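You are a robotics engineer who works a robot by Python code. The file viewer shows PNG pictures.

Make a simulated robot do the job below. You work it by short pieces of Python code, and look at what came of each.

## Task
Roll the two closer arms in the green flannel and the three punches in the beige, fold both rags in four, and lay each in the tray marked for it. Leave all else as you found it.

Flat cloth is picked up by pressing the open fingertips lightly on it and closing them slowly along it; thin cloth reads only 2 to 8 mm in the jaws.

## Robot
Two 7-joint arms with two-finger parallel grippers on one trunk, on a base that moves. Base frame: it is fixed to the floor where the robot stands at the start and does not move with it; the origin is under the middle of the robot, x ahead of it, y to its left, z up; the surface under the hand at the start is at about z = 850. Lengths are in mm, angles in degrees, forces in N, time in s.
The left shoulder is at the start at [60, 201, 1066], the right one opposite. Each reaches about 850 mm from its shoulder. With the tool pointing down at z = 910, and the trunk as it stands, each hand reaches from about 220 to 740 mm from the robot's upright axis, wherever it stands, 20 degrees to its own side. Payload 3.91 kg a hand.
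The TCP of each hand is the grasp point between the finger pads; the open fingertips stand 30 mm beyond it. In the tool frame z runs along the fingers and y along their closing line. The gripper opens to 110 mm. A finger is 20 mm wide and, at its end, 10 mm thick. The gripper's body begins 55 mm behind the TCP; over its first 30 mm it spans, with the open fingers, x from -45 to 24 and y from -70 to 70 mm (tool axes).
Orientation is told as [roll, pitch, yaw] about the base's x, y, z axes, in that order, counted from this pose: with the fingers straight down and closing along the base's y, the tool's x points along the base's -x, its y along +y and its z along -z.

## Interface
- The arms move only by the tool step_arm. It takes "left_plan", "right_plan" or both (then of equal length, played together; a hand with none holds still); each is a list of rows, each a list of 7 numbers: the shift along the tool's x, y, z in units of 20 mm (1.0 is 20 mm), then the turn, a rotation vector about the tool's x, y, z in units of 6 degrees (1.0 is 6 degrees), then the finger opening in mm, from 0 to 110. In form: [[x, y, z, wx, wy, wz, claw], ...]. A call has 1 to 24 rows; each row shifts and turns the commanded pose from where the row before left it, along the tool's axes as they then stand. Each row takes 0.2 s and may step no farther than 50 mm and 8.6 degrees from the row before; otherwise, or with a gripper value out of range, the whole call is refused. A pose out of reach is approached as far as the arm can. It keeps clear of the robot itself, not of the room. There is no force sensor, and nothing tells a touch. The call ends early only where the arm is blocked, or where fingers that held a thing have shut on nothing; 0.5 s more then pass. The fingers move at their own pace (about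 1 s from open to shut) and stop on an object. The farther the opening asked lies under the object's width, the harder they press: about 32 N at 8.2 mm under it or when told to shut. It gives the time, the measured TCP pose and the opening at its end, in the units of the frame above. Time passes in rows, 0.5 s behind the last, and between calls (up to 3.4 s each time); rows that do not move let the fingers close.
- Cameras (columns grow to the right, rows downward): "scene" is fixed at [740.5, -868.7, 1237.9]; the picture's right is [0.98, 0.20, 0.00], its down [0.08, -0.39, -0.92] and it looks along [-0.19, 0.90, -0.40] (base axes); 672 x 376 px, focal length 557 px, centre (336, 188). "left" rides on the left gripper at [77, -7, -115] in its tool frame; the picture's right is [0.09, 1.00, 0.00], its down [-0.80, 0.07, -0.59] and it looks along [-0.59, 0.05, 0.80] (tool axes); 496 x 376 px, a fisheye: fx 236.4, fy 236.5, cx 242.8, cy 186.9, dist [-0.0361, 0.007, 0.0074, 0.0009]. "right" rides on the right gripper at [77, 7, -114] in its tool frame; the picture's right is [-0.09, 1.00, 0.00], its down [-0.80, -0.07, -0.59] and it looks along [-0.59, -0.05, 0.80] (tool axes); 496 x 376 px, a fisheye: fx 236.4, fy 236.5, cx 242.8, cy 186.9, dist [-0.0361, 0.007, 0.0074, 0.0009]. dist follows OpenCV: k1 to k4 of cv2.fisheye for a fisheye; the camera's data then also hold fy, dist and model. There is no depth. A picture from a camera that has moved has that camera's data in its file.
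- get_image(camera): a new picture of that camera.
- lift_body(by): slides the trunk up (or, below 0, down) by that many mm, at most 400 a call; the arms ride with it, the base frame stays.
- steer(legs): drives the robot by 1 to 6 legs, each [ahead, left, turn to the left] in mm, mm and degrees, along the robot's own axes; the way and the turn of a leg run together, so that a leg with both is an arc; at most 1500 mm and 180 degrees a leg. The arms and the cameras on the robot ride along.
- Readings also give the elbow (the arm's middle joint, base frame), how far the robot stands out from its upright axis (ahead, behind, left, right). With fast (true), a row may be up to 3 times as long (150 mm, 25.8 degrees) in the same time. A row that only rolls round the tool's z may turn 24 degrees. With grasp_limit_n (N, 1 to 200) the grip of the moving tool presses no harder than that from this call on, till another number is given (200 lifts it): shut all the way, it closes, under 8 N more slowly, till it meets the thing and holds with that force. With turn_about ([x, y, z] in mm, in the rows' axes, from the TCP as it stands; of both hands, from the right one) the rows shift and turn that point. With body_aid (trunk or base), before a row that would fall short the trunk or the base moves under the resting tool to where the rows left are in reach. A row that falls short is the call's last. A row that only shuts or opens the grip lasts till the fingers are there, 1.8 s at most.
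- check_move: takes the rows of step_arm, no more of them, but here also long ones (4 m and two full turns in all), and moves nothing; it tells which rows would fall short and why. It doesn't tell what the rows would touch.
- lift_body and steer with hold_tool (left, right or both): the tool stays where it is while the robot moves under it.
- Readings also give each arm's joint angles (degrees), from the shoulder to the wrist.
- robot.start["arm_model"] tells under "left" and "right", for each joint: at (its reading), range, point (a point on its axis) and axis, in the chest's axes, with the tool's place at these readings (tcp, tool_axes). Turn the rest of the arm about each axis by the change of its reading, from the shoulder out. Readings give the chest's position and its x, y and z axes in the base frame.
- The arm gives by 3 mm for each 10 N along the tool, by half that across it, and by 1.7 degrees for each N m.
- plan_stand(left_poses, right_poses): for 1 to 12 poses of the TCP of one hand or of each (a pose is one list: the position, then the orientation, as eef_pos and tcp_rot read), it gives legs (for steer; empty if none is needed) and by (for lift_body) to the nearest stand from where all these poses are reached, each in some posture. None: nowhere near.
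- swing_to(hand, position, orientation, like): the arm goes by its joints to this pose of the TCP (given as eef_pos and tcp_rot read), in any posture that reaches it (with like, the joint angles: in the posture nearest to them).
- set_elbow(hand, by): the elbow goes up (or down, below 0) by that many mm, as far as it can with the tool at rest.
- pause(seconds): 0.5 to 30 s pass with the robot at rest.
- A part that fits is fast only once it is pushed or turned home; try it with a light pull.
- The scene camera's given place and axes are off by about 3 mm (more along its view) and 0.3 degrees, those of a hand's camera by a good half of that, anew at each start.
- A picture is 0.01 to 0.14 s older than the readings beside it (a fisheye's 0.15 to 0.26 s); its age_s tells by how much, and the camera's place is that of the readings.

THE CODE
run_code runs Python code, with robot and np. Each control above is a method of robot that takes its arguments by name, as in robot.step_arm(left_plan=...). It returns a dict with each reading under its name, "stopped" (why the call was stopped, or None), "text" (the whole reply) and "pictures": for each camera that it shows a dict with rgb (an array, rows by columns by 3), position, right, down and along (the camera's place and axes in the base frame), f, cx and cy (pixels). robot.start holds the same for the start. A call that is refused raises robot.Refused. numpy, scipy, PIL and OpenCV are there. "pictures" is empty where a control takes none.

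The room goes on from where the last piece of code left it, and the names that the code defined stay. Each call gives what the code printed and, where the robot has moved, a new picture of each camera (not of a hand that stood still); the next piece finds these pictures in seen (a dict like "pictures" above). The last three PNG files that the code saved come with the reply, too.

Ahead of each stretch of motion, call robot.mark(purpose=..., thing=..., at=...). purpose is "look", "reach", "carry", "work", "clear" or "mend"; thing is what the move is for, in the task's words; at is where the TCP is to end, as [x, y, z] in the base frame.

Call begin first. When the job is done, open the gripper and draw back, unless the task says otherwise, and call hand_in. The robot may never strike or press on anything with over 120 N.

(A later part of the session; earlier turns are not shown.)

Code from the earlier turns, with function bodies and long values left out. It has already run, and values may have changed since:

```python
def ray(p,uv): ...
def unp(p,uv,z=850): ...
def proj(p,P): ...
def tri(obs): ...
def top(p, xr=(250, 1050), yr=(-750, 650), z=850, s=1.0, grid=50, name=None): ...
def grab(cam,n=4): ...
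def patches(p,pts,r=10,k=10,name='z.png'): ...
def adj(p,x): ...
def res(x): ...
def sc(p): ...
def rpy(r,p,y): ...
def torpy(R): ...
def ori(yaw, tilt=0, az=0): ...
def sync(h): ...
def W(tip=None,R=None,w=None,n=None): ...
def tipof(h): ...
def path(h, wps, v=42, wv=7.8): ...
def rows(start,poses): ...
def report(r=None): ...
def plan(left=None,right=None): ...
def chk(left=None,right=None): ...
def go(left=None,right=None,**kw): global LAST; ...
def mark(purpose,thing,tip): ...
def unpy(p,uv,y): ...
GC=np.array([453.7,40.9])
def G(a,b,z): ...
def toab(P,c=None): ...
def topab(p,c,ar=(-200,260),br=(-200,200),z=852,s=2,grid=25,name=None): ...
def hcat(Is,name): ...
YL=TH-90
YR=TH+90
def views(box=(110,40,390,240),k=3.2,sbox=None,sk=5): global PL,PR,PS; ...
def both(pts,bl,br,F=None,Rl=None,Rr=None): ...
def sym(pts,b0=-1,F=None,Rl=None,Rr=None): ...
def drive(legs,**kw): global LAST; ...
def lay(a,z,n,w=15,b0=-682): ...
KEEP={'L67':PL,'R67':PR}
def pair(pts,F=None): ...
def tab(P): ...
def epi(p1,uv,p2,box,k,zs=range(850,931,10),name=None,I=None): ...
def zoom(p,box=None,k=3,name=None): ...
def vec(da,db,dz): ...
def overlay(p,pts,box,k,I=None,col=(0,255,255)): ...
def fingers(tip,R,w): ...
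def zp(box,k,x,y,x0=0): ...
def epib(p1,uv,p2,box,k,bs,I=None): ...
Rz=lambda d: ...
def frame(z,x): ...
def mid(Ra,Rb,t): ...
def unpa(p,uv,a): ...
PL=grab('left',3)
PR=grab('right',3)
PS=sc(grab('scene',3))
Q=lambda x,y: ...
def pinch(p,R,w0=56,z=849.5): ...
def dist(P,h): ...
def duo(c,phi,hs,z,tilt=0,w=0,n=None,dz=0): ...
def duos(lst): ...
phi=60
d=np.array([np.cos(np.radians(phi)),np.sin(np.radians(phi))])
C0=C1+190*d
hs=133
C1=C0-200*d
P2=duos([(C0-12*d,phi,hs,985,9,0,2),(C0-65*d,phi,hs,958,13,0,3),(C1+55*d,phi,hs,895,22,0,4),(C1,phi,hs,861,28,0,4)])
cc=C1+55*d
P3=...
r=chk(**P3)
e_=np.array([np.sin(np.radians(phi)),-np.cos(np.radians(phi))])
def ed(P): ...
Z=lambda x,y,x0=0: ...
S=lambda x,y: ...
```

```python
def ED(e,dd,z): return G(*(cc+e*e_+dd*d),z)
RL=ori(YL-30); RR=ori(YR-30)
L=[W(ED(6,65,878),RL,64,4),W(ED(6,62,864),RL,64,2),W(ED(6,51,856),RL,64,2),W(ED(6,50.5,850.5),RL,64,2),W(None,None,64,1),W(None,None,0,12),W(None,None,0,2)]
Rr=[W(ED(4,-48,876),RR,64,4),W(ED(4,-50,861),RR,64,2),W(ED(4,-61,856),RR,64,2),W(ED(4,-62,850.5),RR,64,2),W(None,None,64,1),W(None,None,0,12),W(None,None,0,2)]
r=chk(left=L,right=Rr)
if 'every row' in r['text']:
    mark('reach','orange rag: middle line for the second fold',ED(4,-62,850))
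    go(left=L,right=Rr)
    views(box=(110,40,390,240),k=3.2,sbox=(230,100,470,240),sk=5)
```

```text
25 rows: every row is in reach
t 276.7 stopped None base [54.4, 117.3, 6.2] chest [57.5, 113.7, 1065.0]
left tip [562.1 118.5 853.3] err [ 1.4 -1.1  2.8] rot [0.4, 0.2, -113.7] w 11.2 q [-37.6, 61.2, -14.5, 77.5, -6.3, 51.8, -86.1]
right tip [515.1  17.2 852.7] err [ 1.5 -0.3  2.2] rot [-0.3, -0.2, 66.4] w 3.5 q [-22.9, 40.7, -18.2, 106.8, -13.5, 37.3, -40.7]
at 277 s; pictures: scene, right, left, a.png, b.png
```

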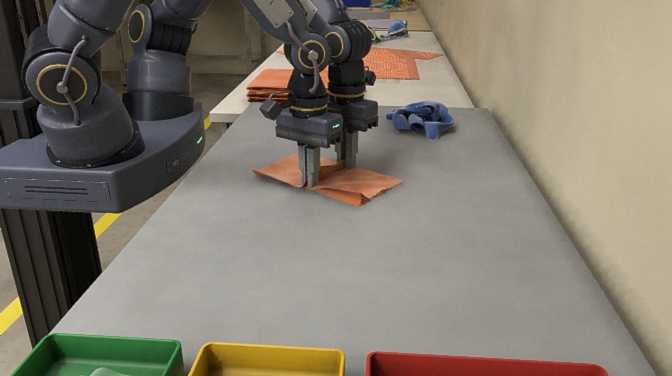

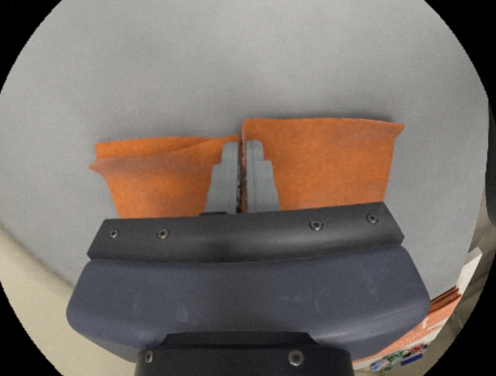

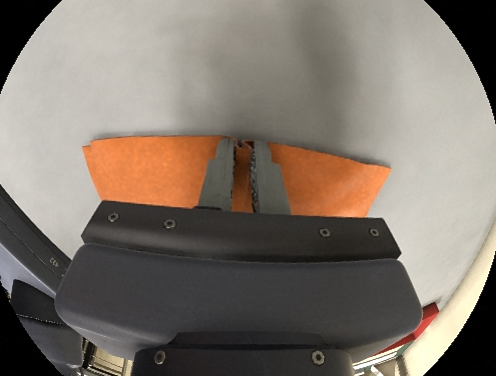

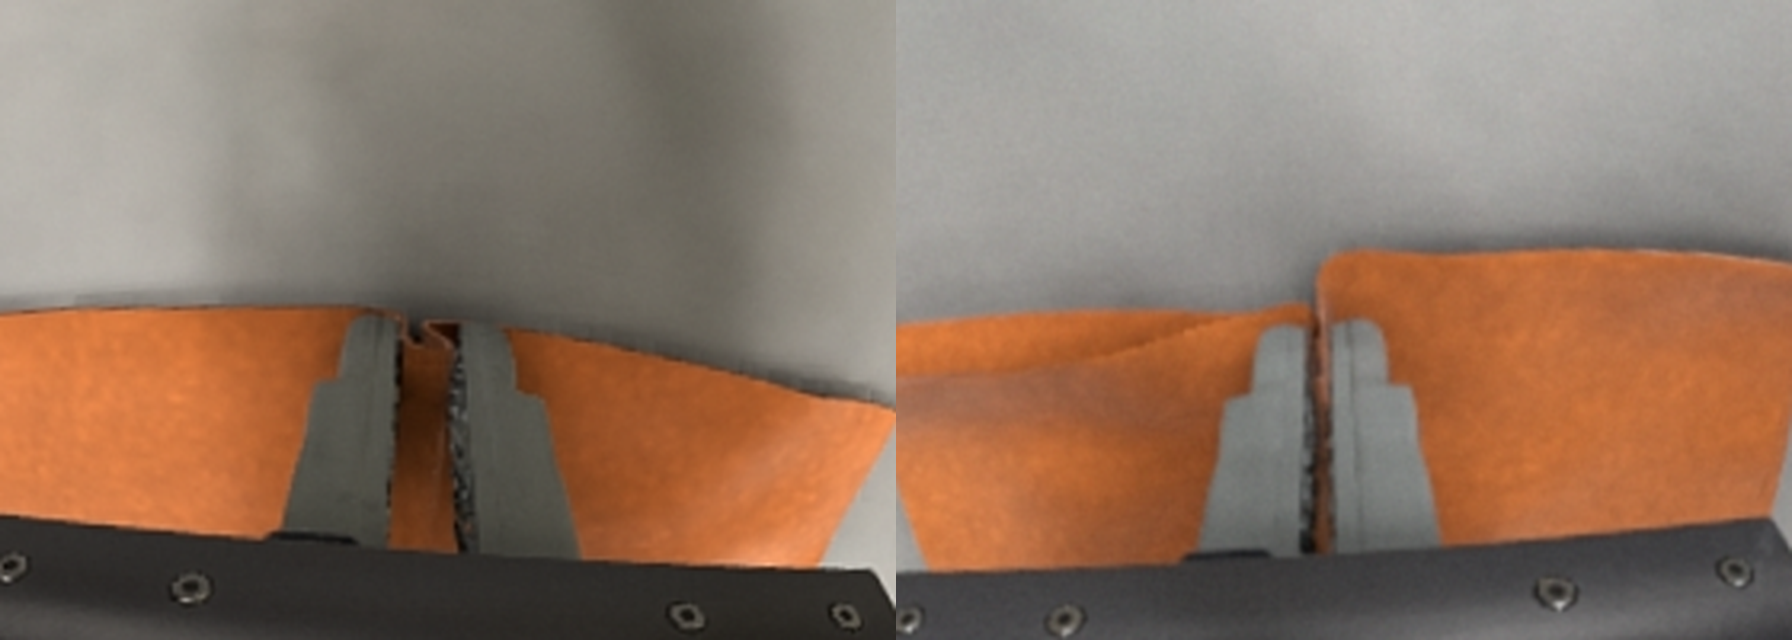

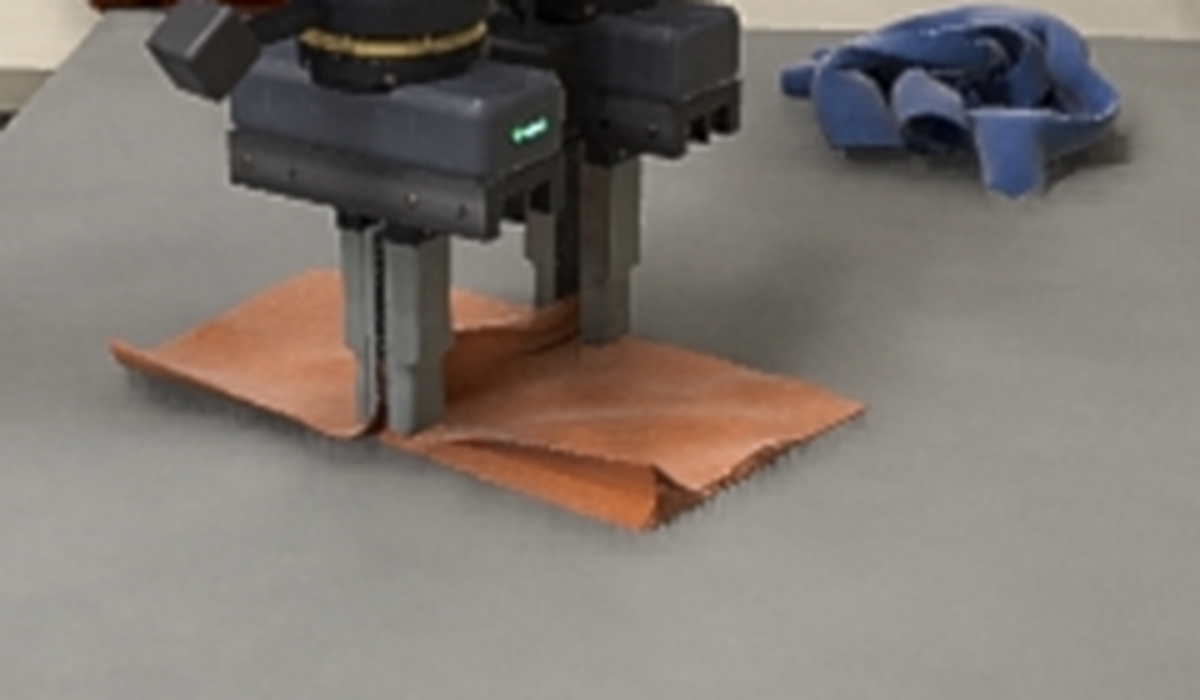

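```python
for uv in[(91,140.5),(82.5,146.5),(391,168)]: P=unp(PL,uv,854); print('L',ed(P))
for uv in[(95,144),(405,125)]: P=unp(PR,uv,855); print('R',ed(P))
mark('work','orange rag: second fold, lift by the middle line',ED(4,-62,910))
go(left=[W(ED(6,50.5,860),None,0,4),W(ED(6,52,905),None,0,4)],right=[W(ED(4,-62,860),None,0,4),W(ED(4,-62,905),None,0,4)])
views(box=(110,40,390,240),k=3.2,sbox=(230,100,470,240),sk=5)
```

```text
L [-110.5   54.8  854. ]
L [-121.    49.5  854. ]
L [132.2  51.2 854. ]
R [119.2 -83.4 855. ]
R [-119.2  -81.7  855. ]
t 278.8 stopped None base [54.4, 117.3, 6.2] chest [58.2, 113.5, 1065.0]
left tip [561.9 120.1 904. ] err [ 0.5 -0.9 -1. ] rot [0.2, 0.3, -113.7] w 10.9 q [-38.9, 56.2, -14.2, 76.3, -6.9, 58.4, -85.8]
right tip [514.2  16.6 904. ] err [ 0.6 -0.9 -1. ] rot [-0.1, -0.1, 66.5] w 3.5 q [-25.4, 34.0, -18.0, 105.6, -13.8, 46.0, -40.4]
at 279 s; pictures: scene, right, left, a.png, b.png
```

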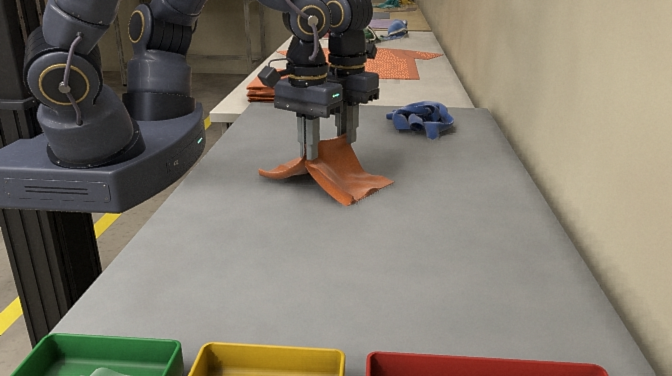

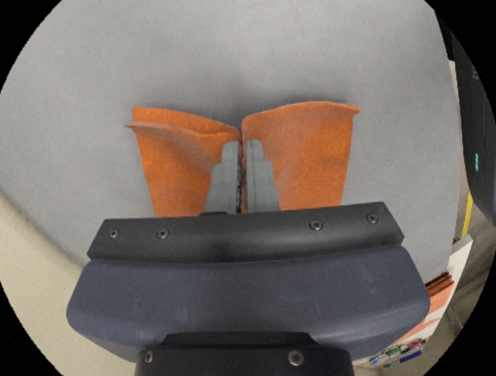

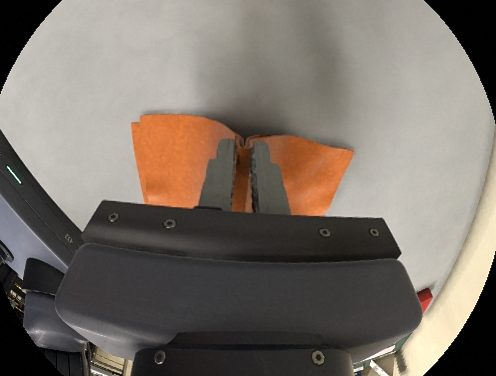

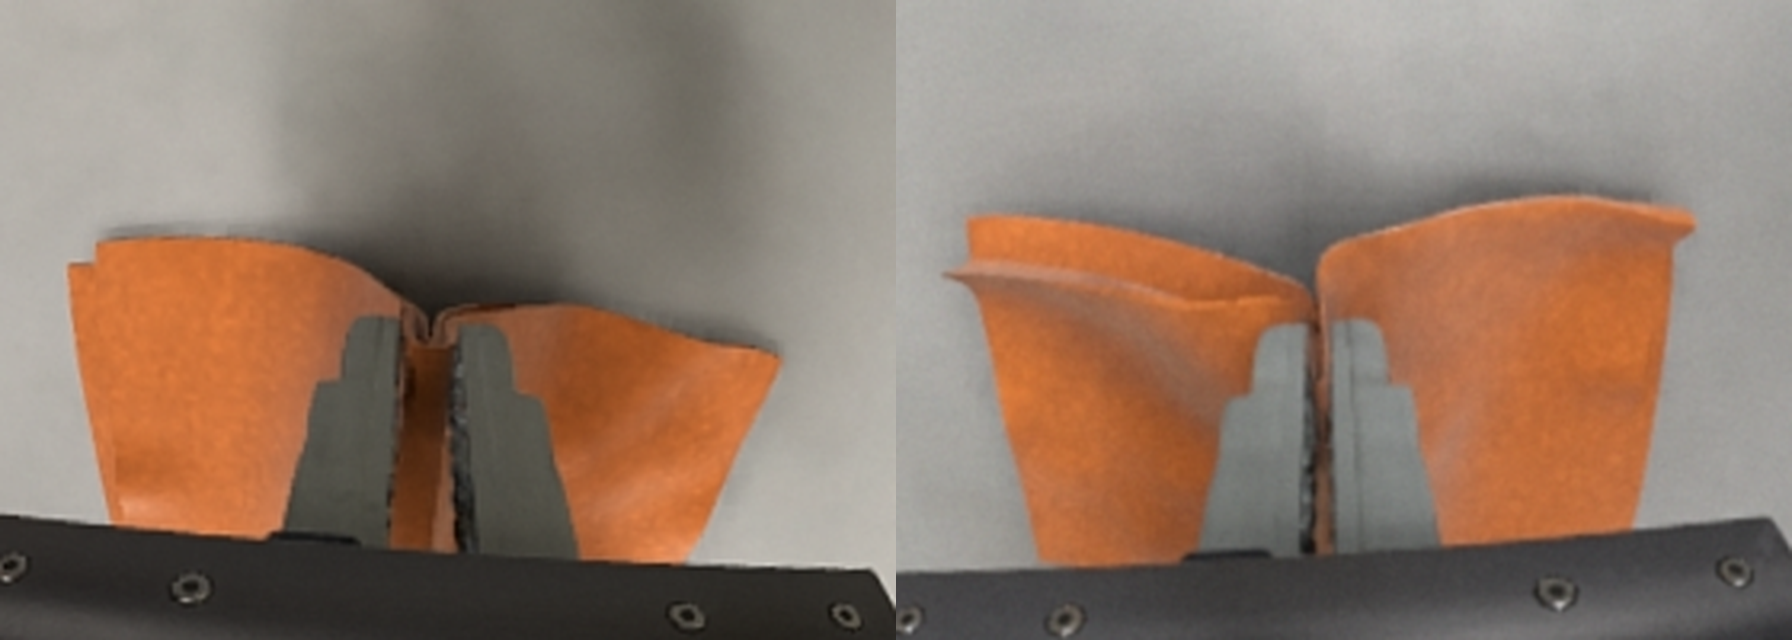

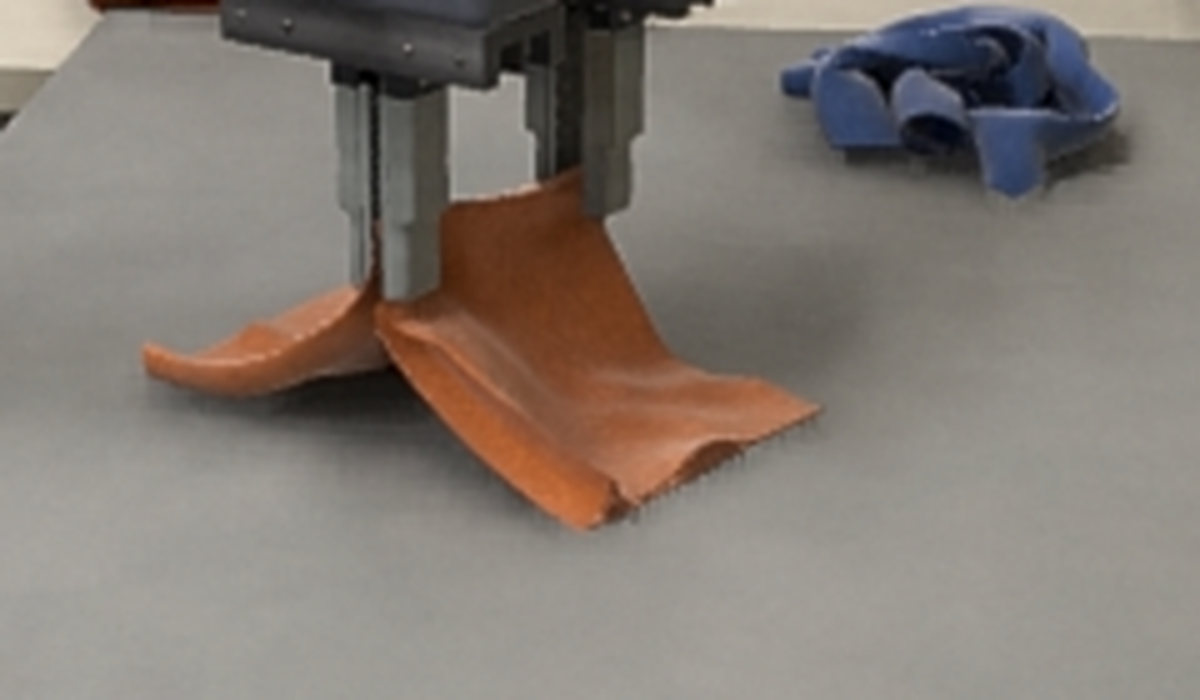

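```python
c_now=cc+5*e_-5*d
hs2=57.5
P4=duos([(c_now,-30,hs2,975,0,0,4),((110,30),-15,hs2,1030,4,0,4),((160,15),0,hs2,1050,10,0,4)])
r=chk(**P4)
if 'every row' in r['text']:
    mark('carry','orange rag',G(160,15,1050))
    go(**P4)
    views(box=(0,0,496,376),k=2,sbox=(260,0,480,200),sk=5)
```

```text
12 rows: every row is in reach
t 281.7 stopped None base [54.4, 117.3, 6.2] chest [58.1, 113.5, 1065.5]
left tip [ 605.4  128.8 1049.9] err [ 0.5 -1.5 -0.1] rot [10.2, -0.1, -83.5] w 11.1 q [-46.2, 48.6, -22.9, 64.2, -5.7, 70.6, -59.2]
right tip [ 617.3   14.3 1049.1] err [-0.1 -1.6 -0.9] rot [-10.0, -0.3, 96.3] w 3.5 q [-21.3, 29.5, -10.4, 80.7, -17.8, 65.2, -72.7]
at 282 s; pictures: scene, right, left, a.png, b.png
```

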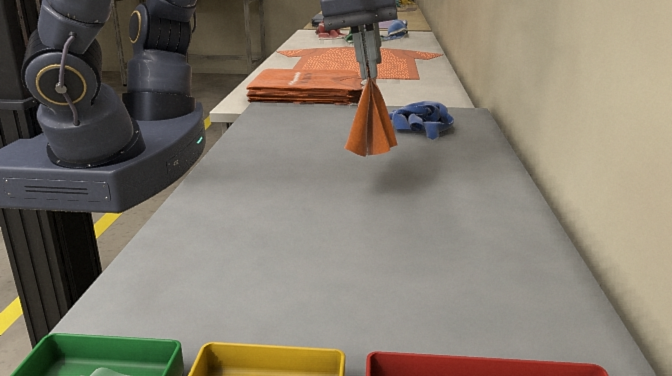

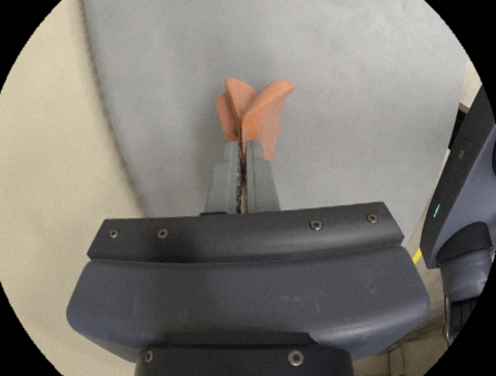

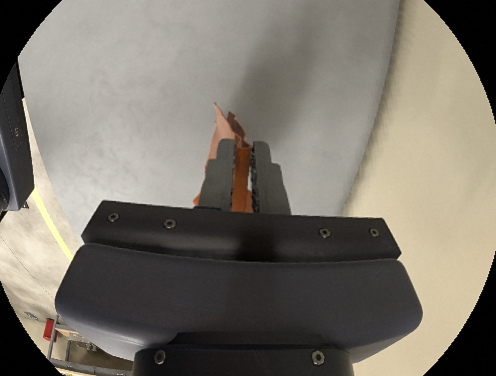

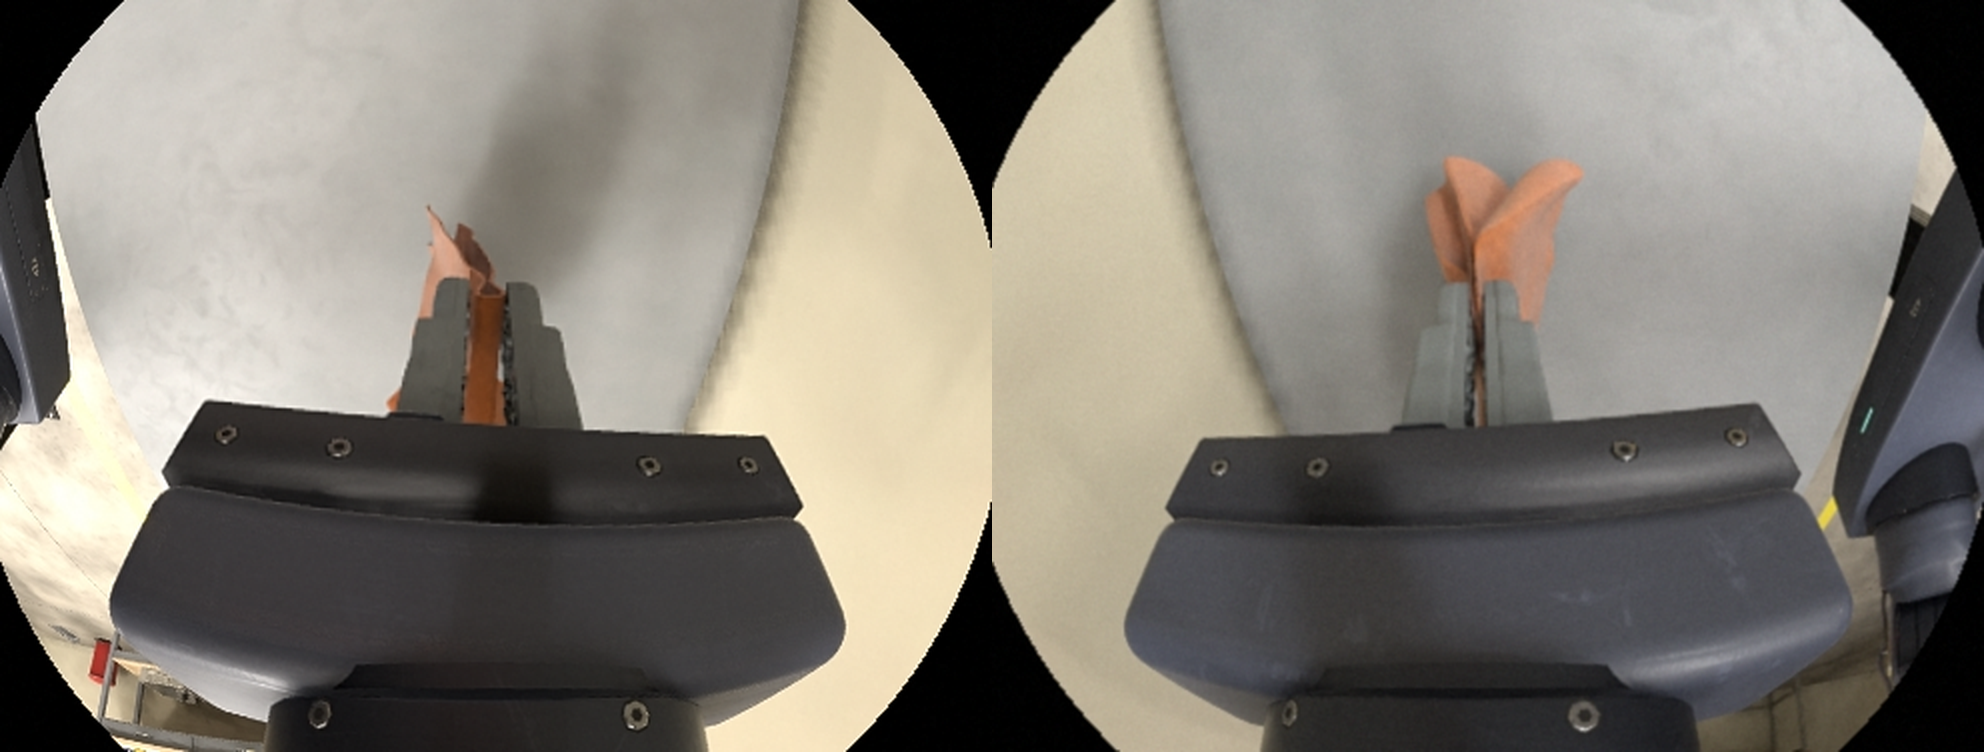

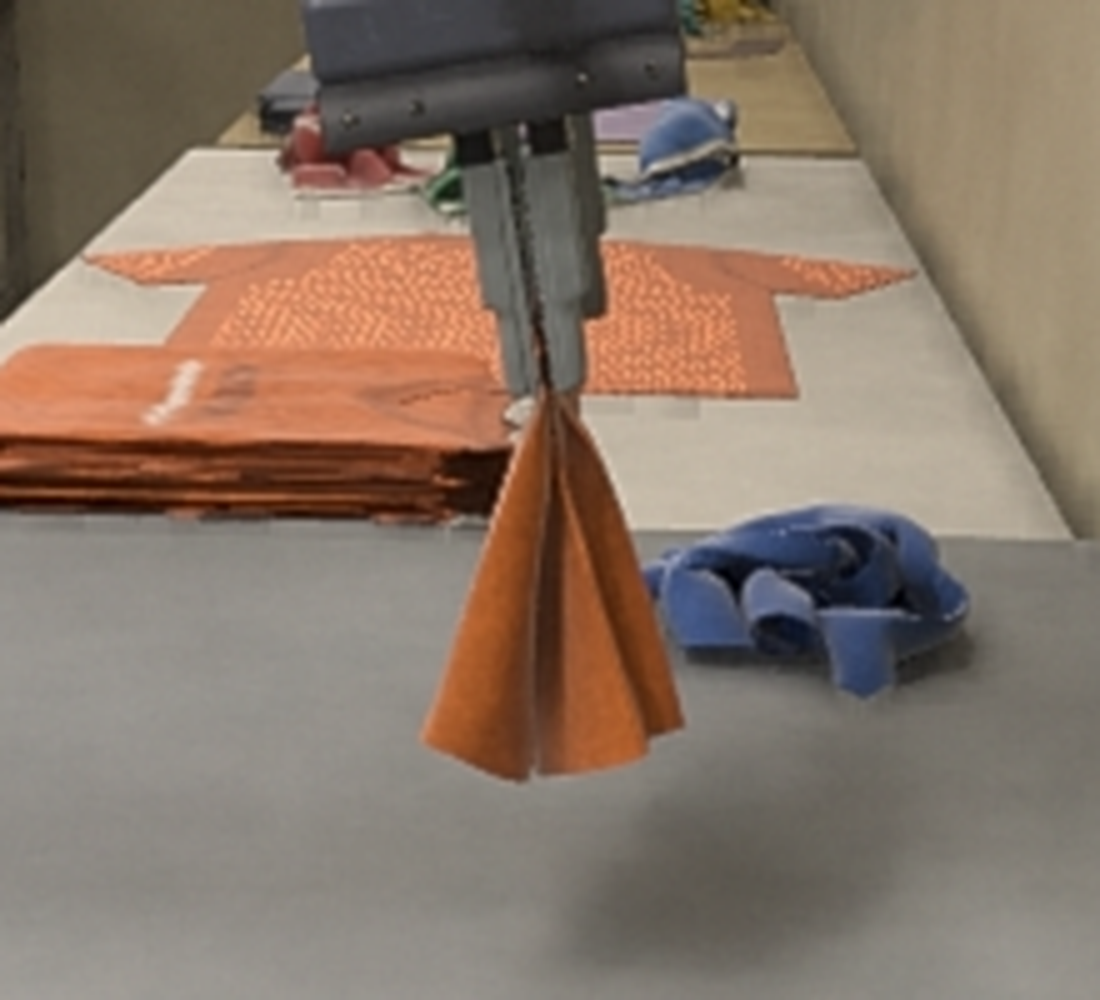

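```python
Is=[]
for k in['L67','R67','L78','R78','R142']:
    p=KEEP[k]; print(k,tab(p['position']),proj(p,PS['position']).round())
    Is.append(zoom(p,None,1.5))
hcat(Is[:2]+Is[4:],'a.png'); hcat(Is[2:4],'b.png')
```

```text
L67 [  16.  -225.7 1106. ] [292. 443.]
R67 [  13.8 -569.2 1105.8] [-1197. -1199.]
L78 [ -54.7 -498.9 1094.7] [371. 457.]
R78 [ -56.9 -841.9 1094.4] [-783.  314.]
R142 [  89.1 -727.2 1110.4] [-2188. -1512.]
at 282 s; pictures: b.png
```

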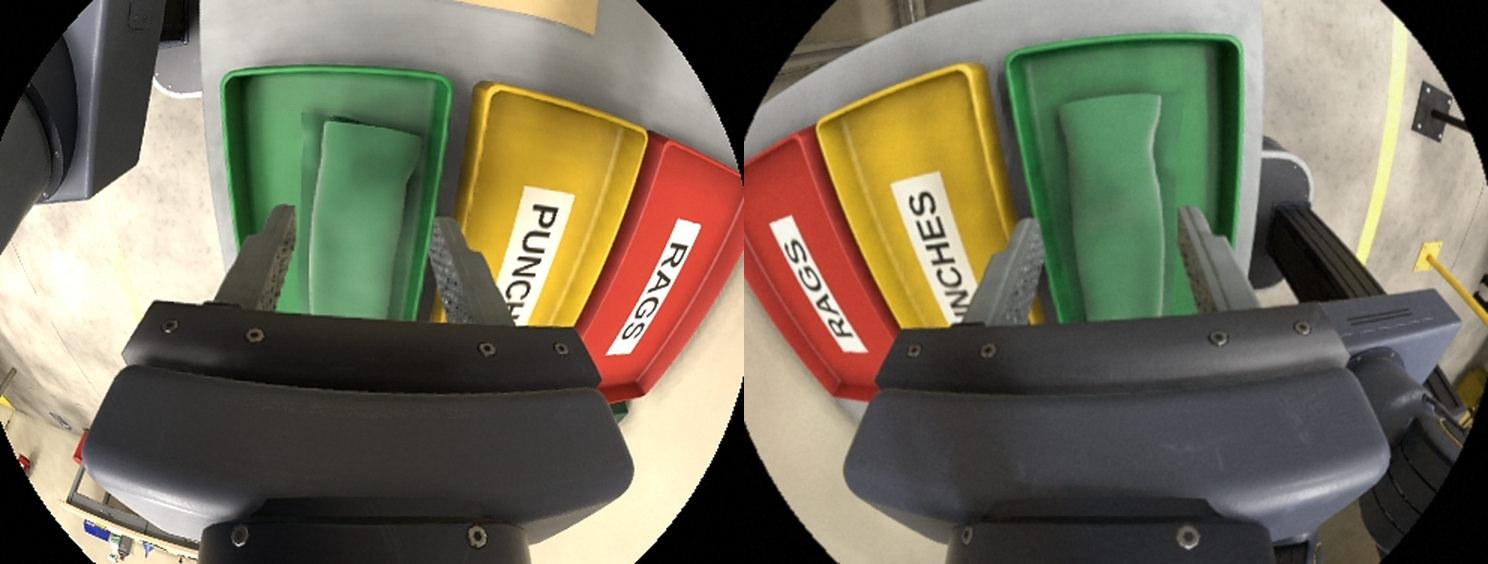

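```python
mark('carry','orange rag to the RAGS tray',G(160,-610,1050))
drive([[0,-630,0]])
views(box=(0,0,496,376),k=2)
for h in('left','right'): print(tab(tipof(h)))
```

```text
t 285.5 stopped None base [122.8, -520.8, 6.1] chest [126.4, -521.0, 1065.5]
left tip [ 673.5 -504.5 1049.8] err [0. 0. 0.] rot [10.1, 0.2, -83.5] w 11.1 q [-46.2, 48.7, -23.0, 63.9, -5.8, 71.0, -59.2]
right tip [ 685.5 -618.4 1049.3] err [0. 0. 0.] rot [-10.0, -0.3, 96.4] w 3.5 q [-21.4, 29.6, -10.4, 80.6, -17.8, 65.3, -72.5]
base ab [-386.07044848 -523.26523753]
[ 159.6 -566.  1049.8]
[ 159.2 -680.4 1049.3]
at 286 s; pictures: scene, right, left, a.png
```

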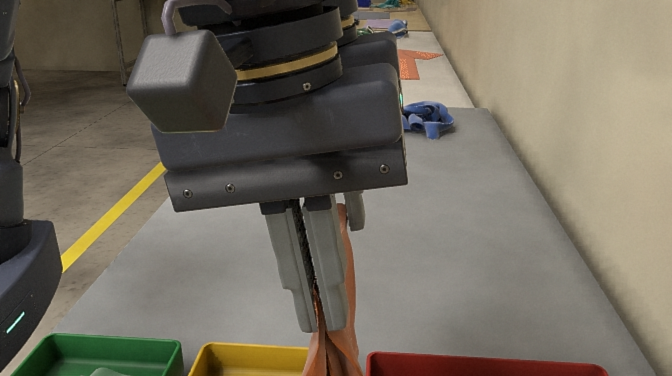

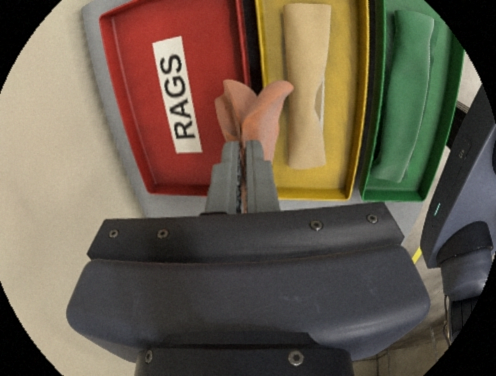

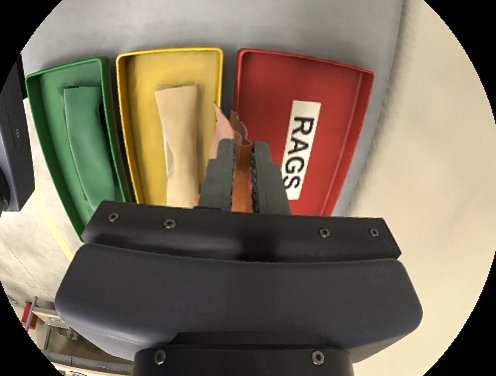

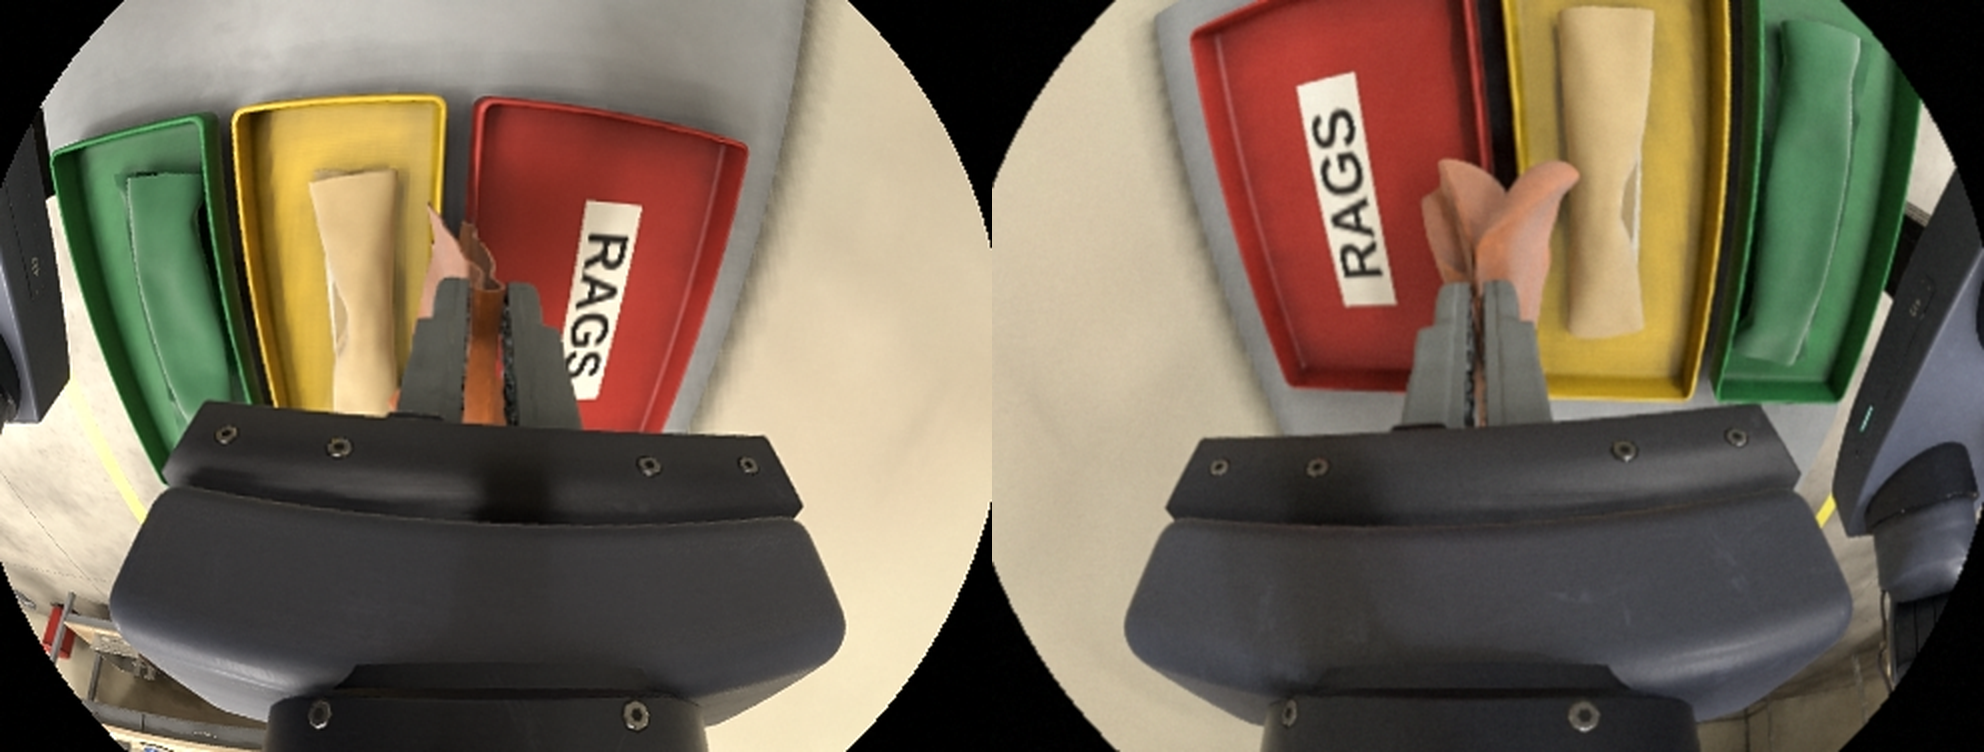

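```python
PL=grab('left',6);PR=grab('right',6)
KEEP['Ltray']=PL;KEEP['Rtray']=PR
Z=lambda x,y,x0=0:zp((0,0),2,x,y,x0)
for q in[(476,97),(749,146)]: print('L',tab(unp(PL,Z(*q),884)))
for q in[(1190,35),(1289,388)]: print('R',tab(unp(PR,Z(*q,992),884)))
for q in[(722,152)]: print('L floor',tab(unp(PL,Z(*q),855)))
hcat([zoom(PL,(140,70,220,215),6),zoom(PR,(265,0,350,180),5)],'a.png')
hcat([topab(PL,GC,(160,430),(-880,-480),z=884,s=2),topab(PR,GC,(160,430),(-880,-480),z=884,s=2)],'b.png')
```

```text
L [ 176.5 -502.5  884. ]
L [ 397.2 -499.8  884. ]
R [ 401.4 -843.   884. ]
R [ 397.6 -497.3  884. ]
L floor [ 393.6 -513.4  855. ]
at 286 s; pictures: a.png, b.png
```

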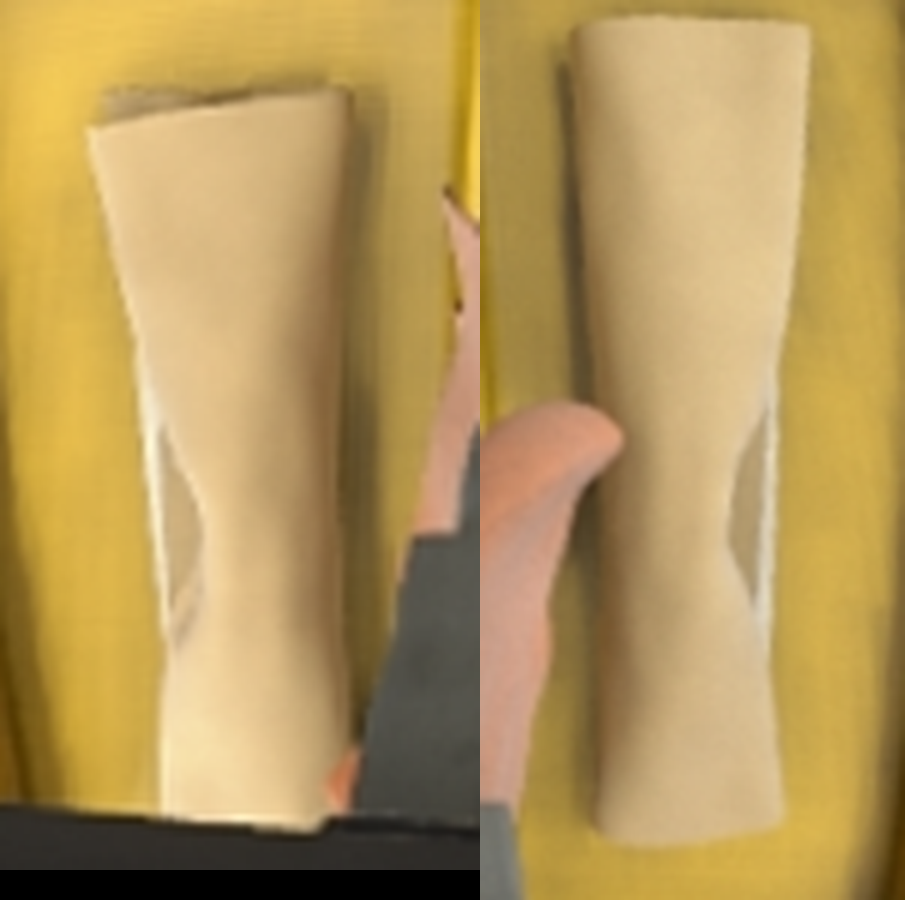

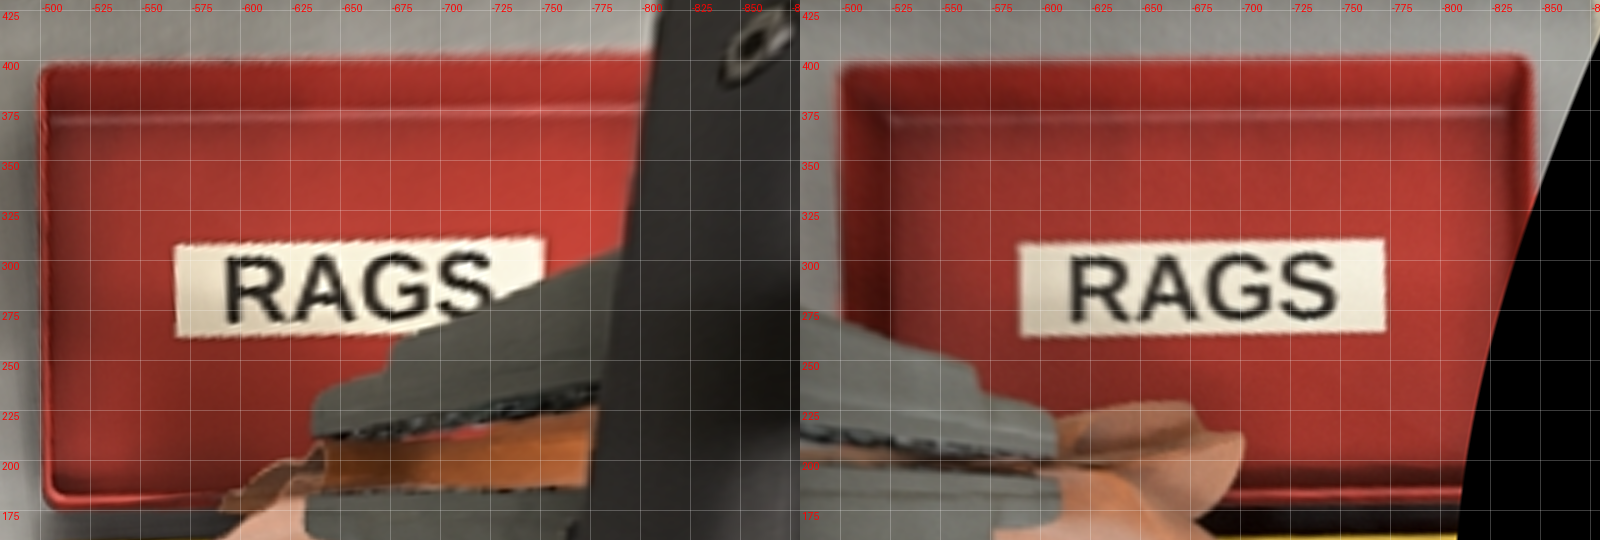

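```python
bt=-588
P5=duos([((290,-600),0,hs2,1048,24,0,5),((380,bt),0,hs2,1018,35,0,5)])
P6=duos([((358,bt),0,hs2,985,33,0,2),((318,bt),0,hs2,945,30,0,3),((268,bt),0,hs2,895,26,0,3),((232,bt),0,hs2,867,24,0,4)])
r=chk(left=P5['left']+P6['left'],right=P5['right']+P6['right'])
if 'every row' in r['text']:
    mark('carry','orange rag into the RAGS tray',G(232,bt,867))
    go(**P5)
    views(box=(110,20,390,240),k=3.2,sbox=(380,150,672,376),sk=4)
```

```text
22 rows: every row is in reach
t 288.5 stopped None base [122.7, -520.6, 6.1] chest [127.4, -520.9, 1065.4]
left tip [ 889.1 -446.2 1018. ] err [ 0.4 -0.7  0. ] rot [35.0, -0.2, -84.0] w 11.2 q [-29.4, 69.6, -23.2, 32.2, -10.4, 53.9, -66.2]
right tip [ 901.1 -560.1 1017.9] err [-0.1 -0.3 -0.1] rot [-35.0, 0.1, 96.1] w 3.5 q [-16.4, 56.5, -10.2, 48.1, -21.9, 45.7, -72.0]
at 289 s; pictures: scene, right, left, a.png, b.png
```

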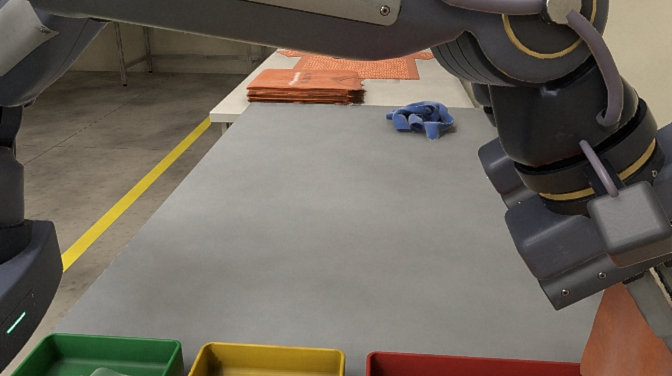

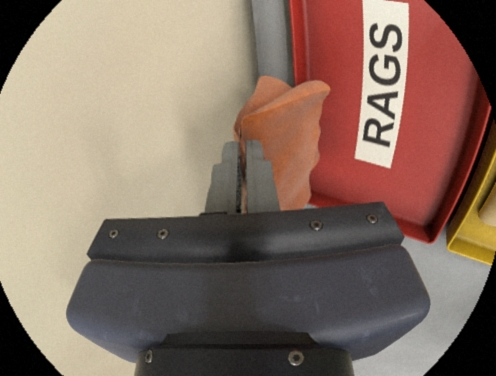

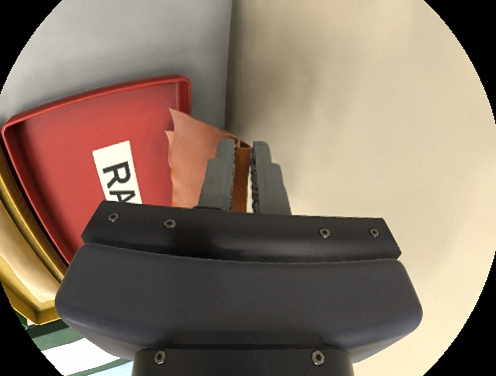

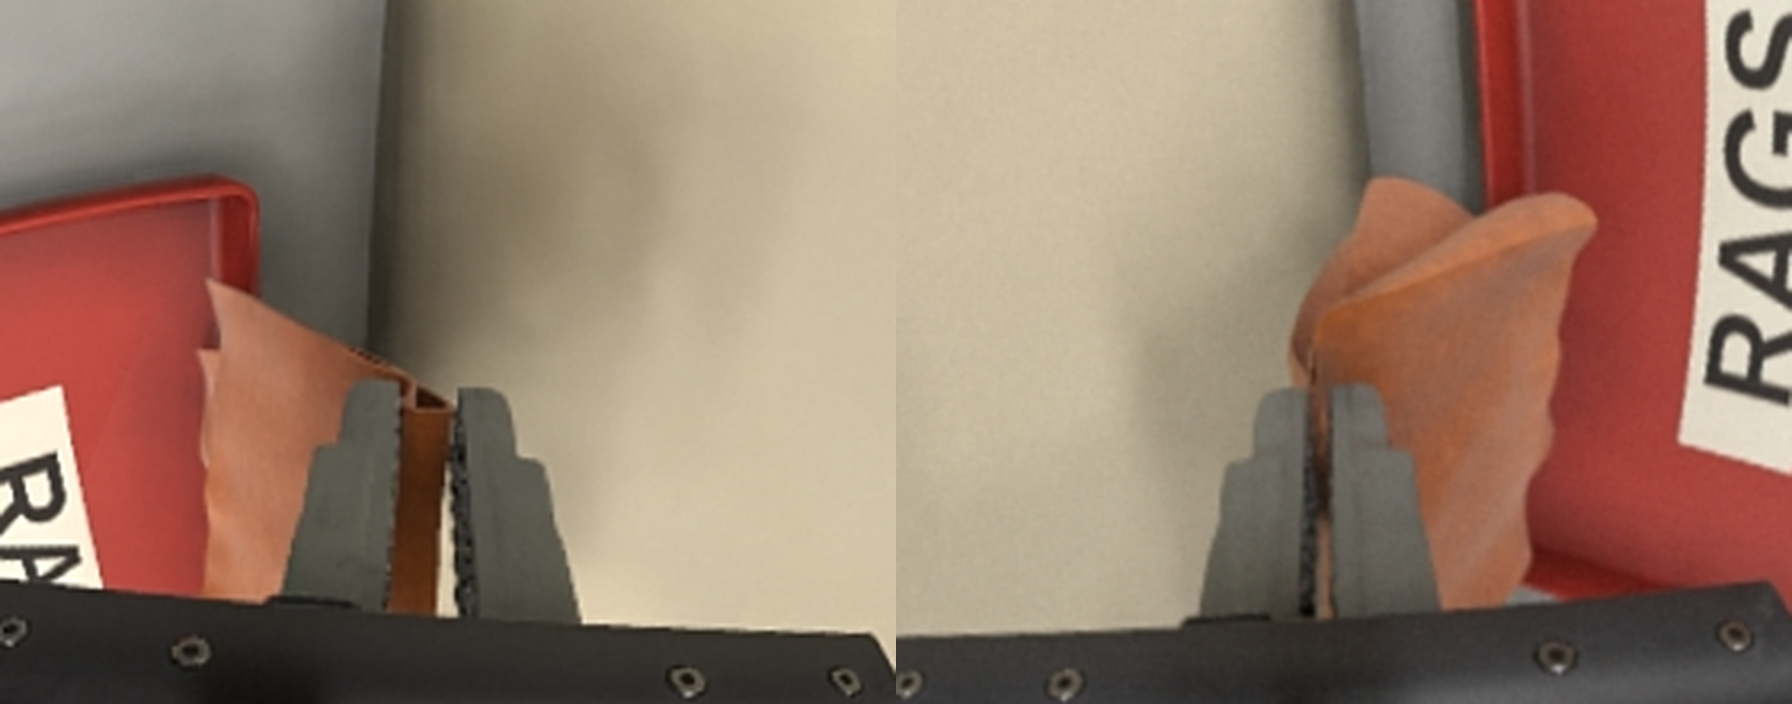

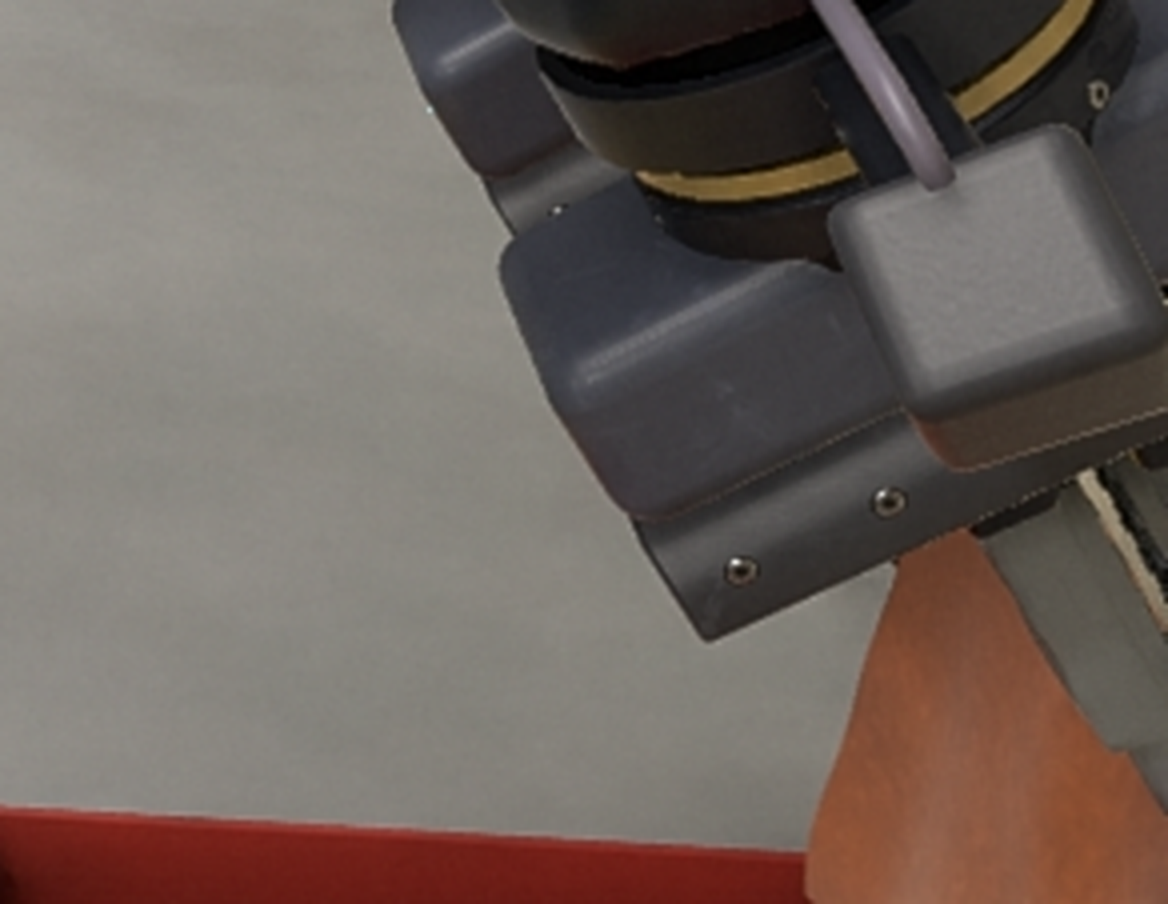

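```python
P6=duos([((368,bt),0,hs2,1004,35,0,2),((345,bt),0,hs2,978,33,0,2),((308,bt),0,hs2,940,31,0,3),((262,bt),0,hs2,895,28,0,3),((229,bt),0,hs2,869,26,0,4)])
go(**P6)
views(box=(60,40,440,240),k=2.5)
```

```text
t 292.9 stopped None base [122.7, -520.6, 6.1] chest [126.8, -521.0, 1065.7]
left tip [ 738.6 -462.6  868.4] err [-0.1 -0.9 -0.6] rot [26.0, -0.2, -84.0] w 11.2 q [-40.8, 62.0, -27.7, 80.2, -10.7, 26.2, -55.6]
right tip [ 751.1 -577.1  868.7] err [ 0.  -1.  -0.3] rot [-26.0, 0.1, 96.2] w 3.5 q [-22.8, 50.3, -19.1, 90.4, -27.0, 20.5, -57.7]
at 293 s; pictures: scene, right, left, a.png
```

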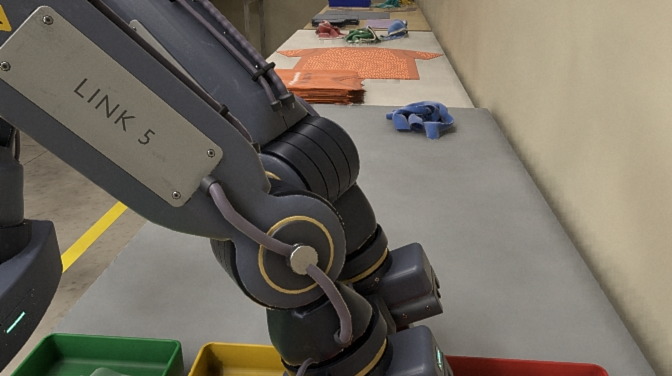

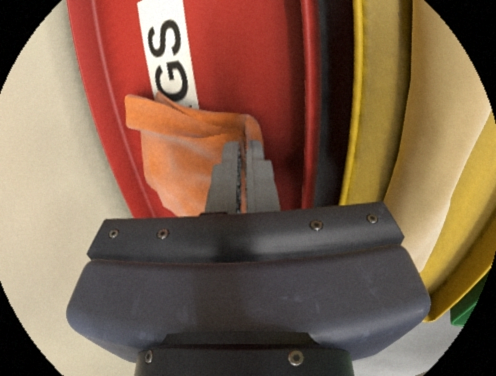

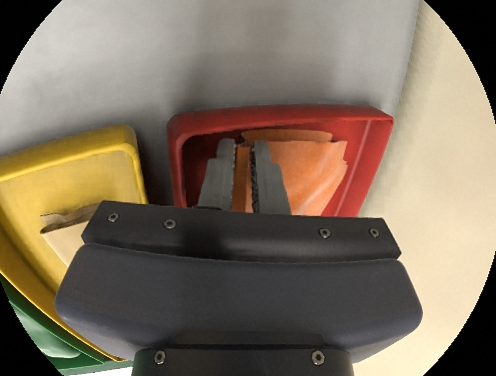

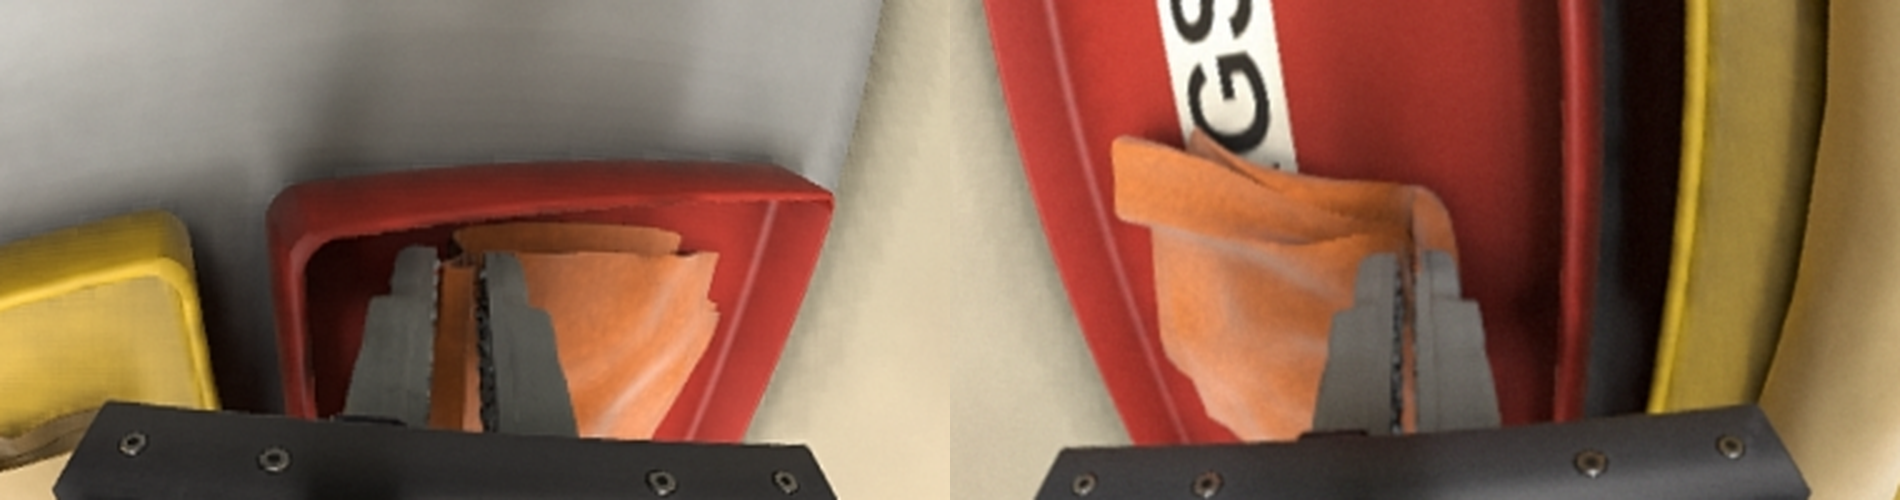

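```python
PL=grab('left',8);PR=grab('right',8)
zoom(PL,(220,110,370,200),8,'a.png'); zoom(PR,(110,75,280,200),7,'b.png')
Z=lambda x,y,x0=0:zp((60,40),2.5,x,y,x0)
for q,z in[((680,236),856),((718,254),860),((719,314),860),((470,228),856)]: print('L',tab(unp(PL,Z(*q),z)))
for q,z in[((1200,128),856),((1113,142),865),((1116,217),880),((1165,350),862),((1415,186),858)]: print('R',tab(unp(PR,Z(*q,950),z)))
```

```text
L [ 330.2 -531.6  856. ]
L [ 353.1 -539.3  860. ]
L [ 369.  -571.3  860. ]
L [ 237.5 -521.3  856. ]
R [ 310.9 -688.9  856. ]
R [ 351.1 -689.3  865. ]
R [ 340.1 -664.7  880. ]
R [ 363.7 -588.7  862. ]
R [ 230.5 -670.7  858. ]
at 293 s; pictures: a.png, b.png
```

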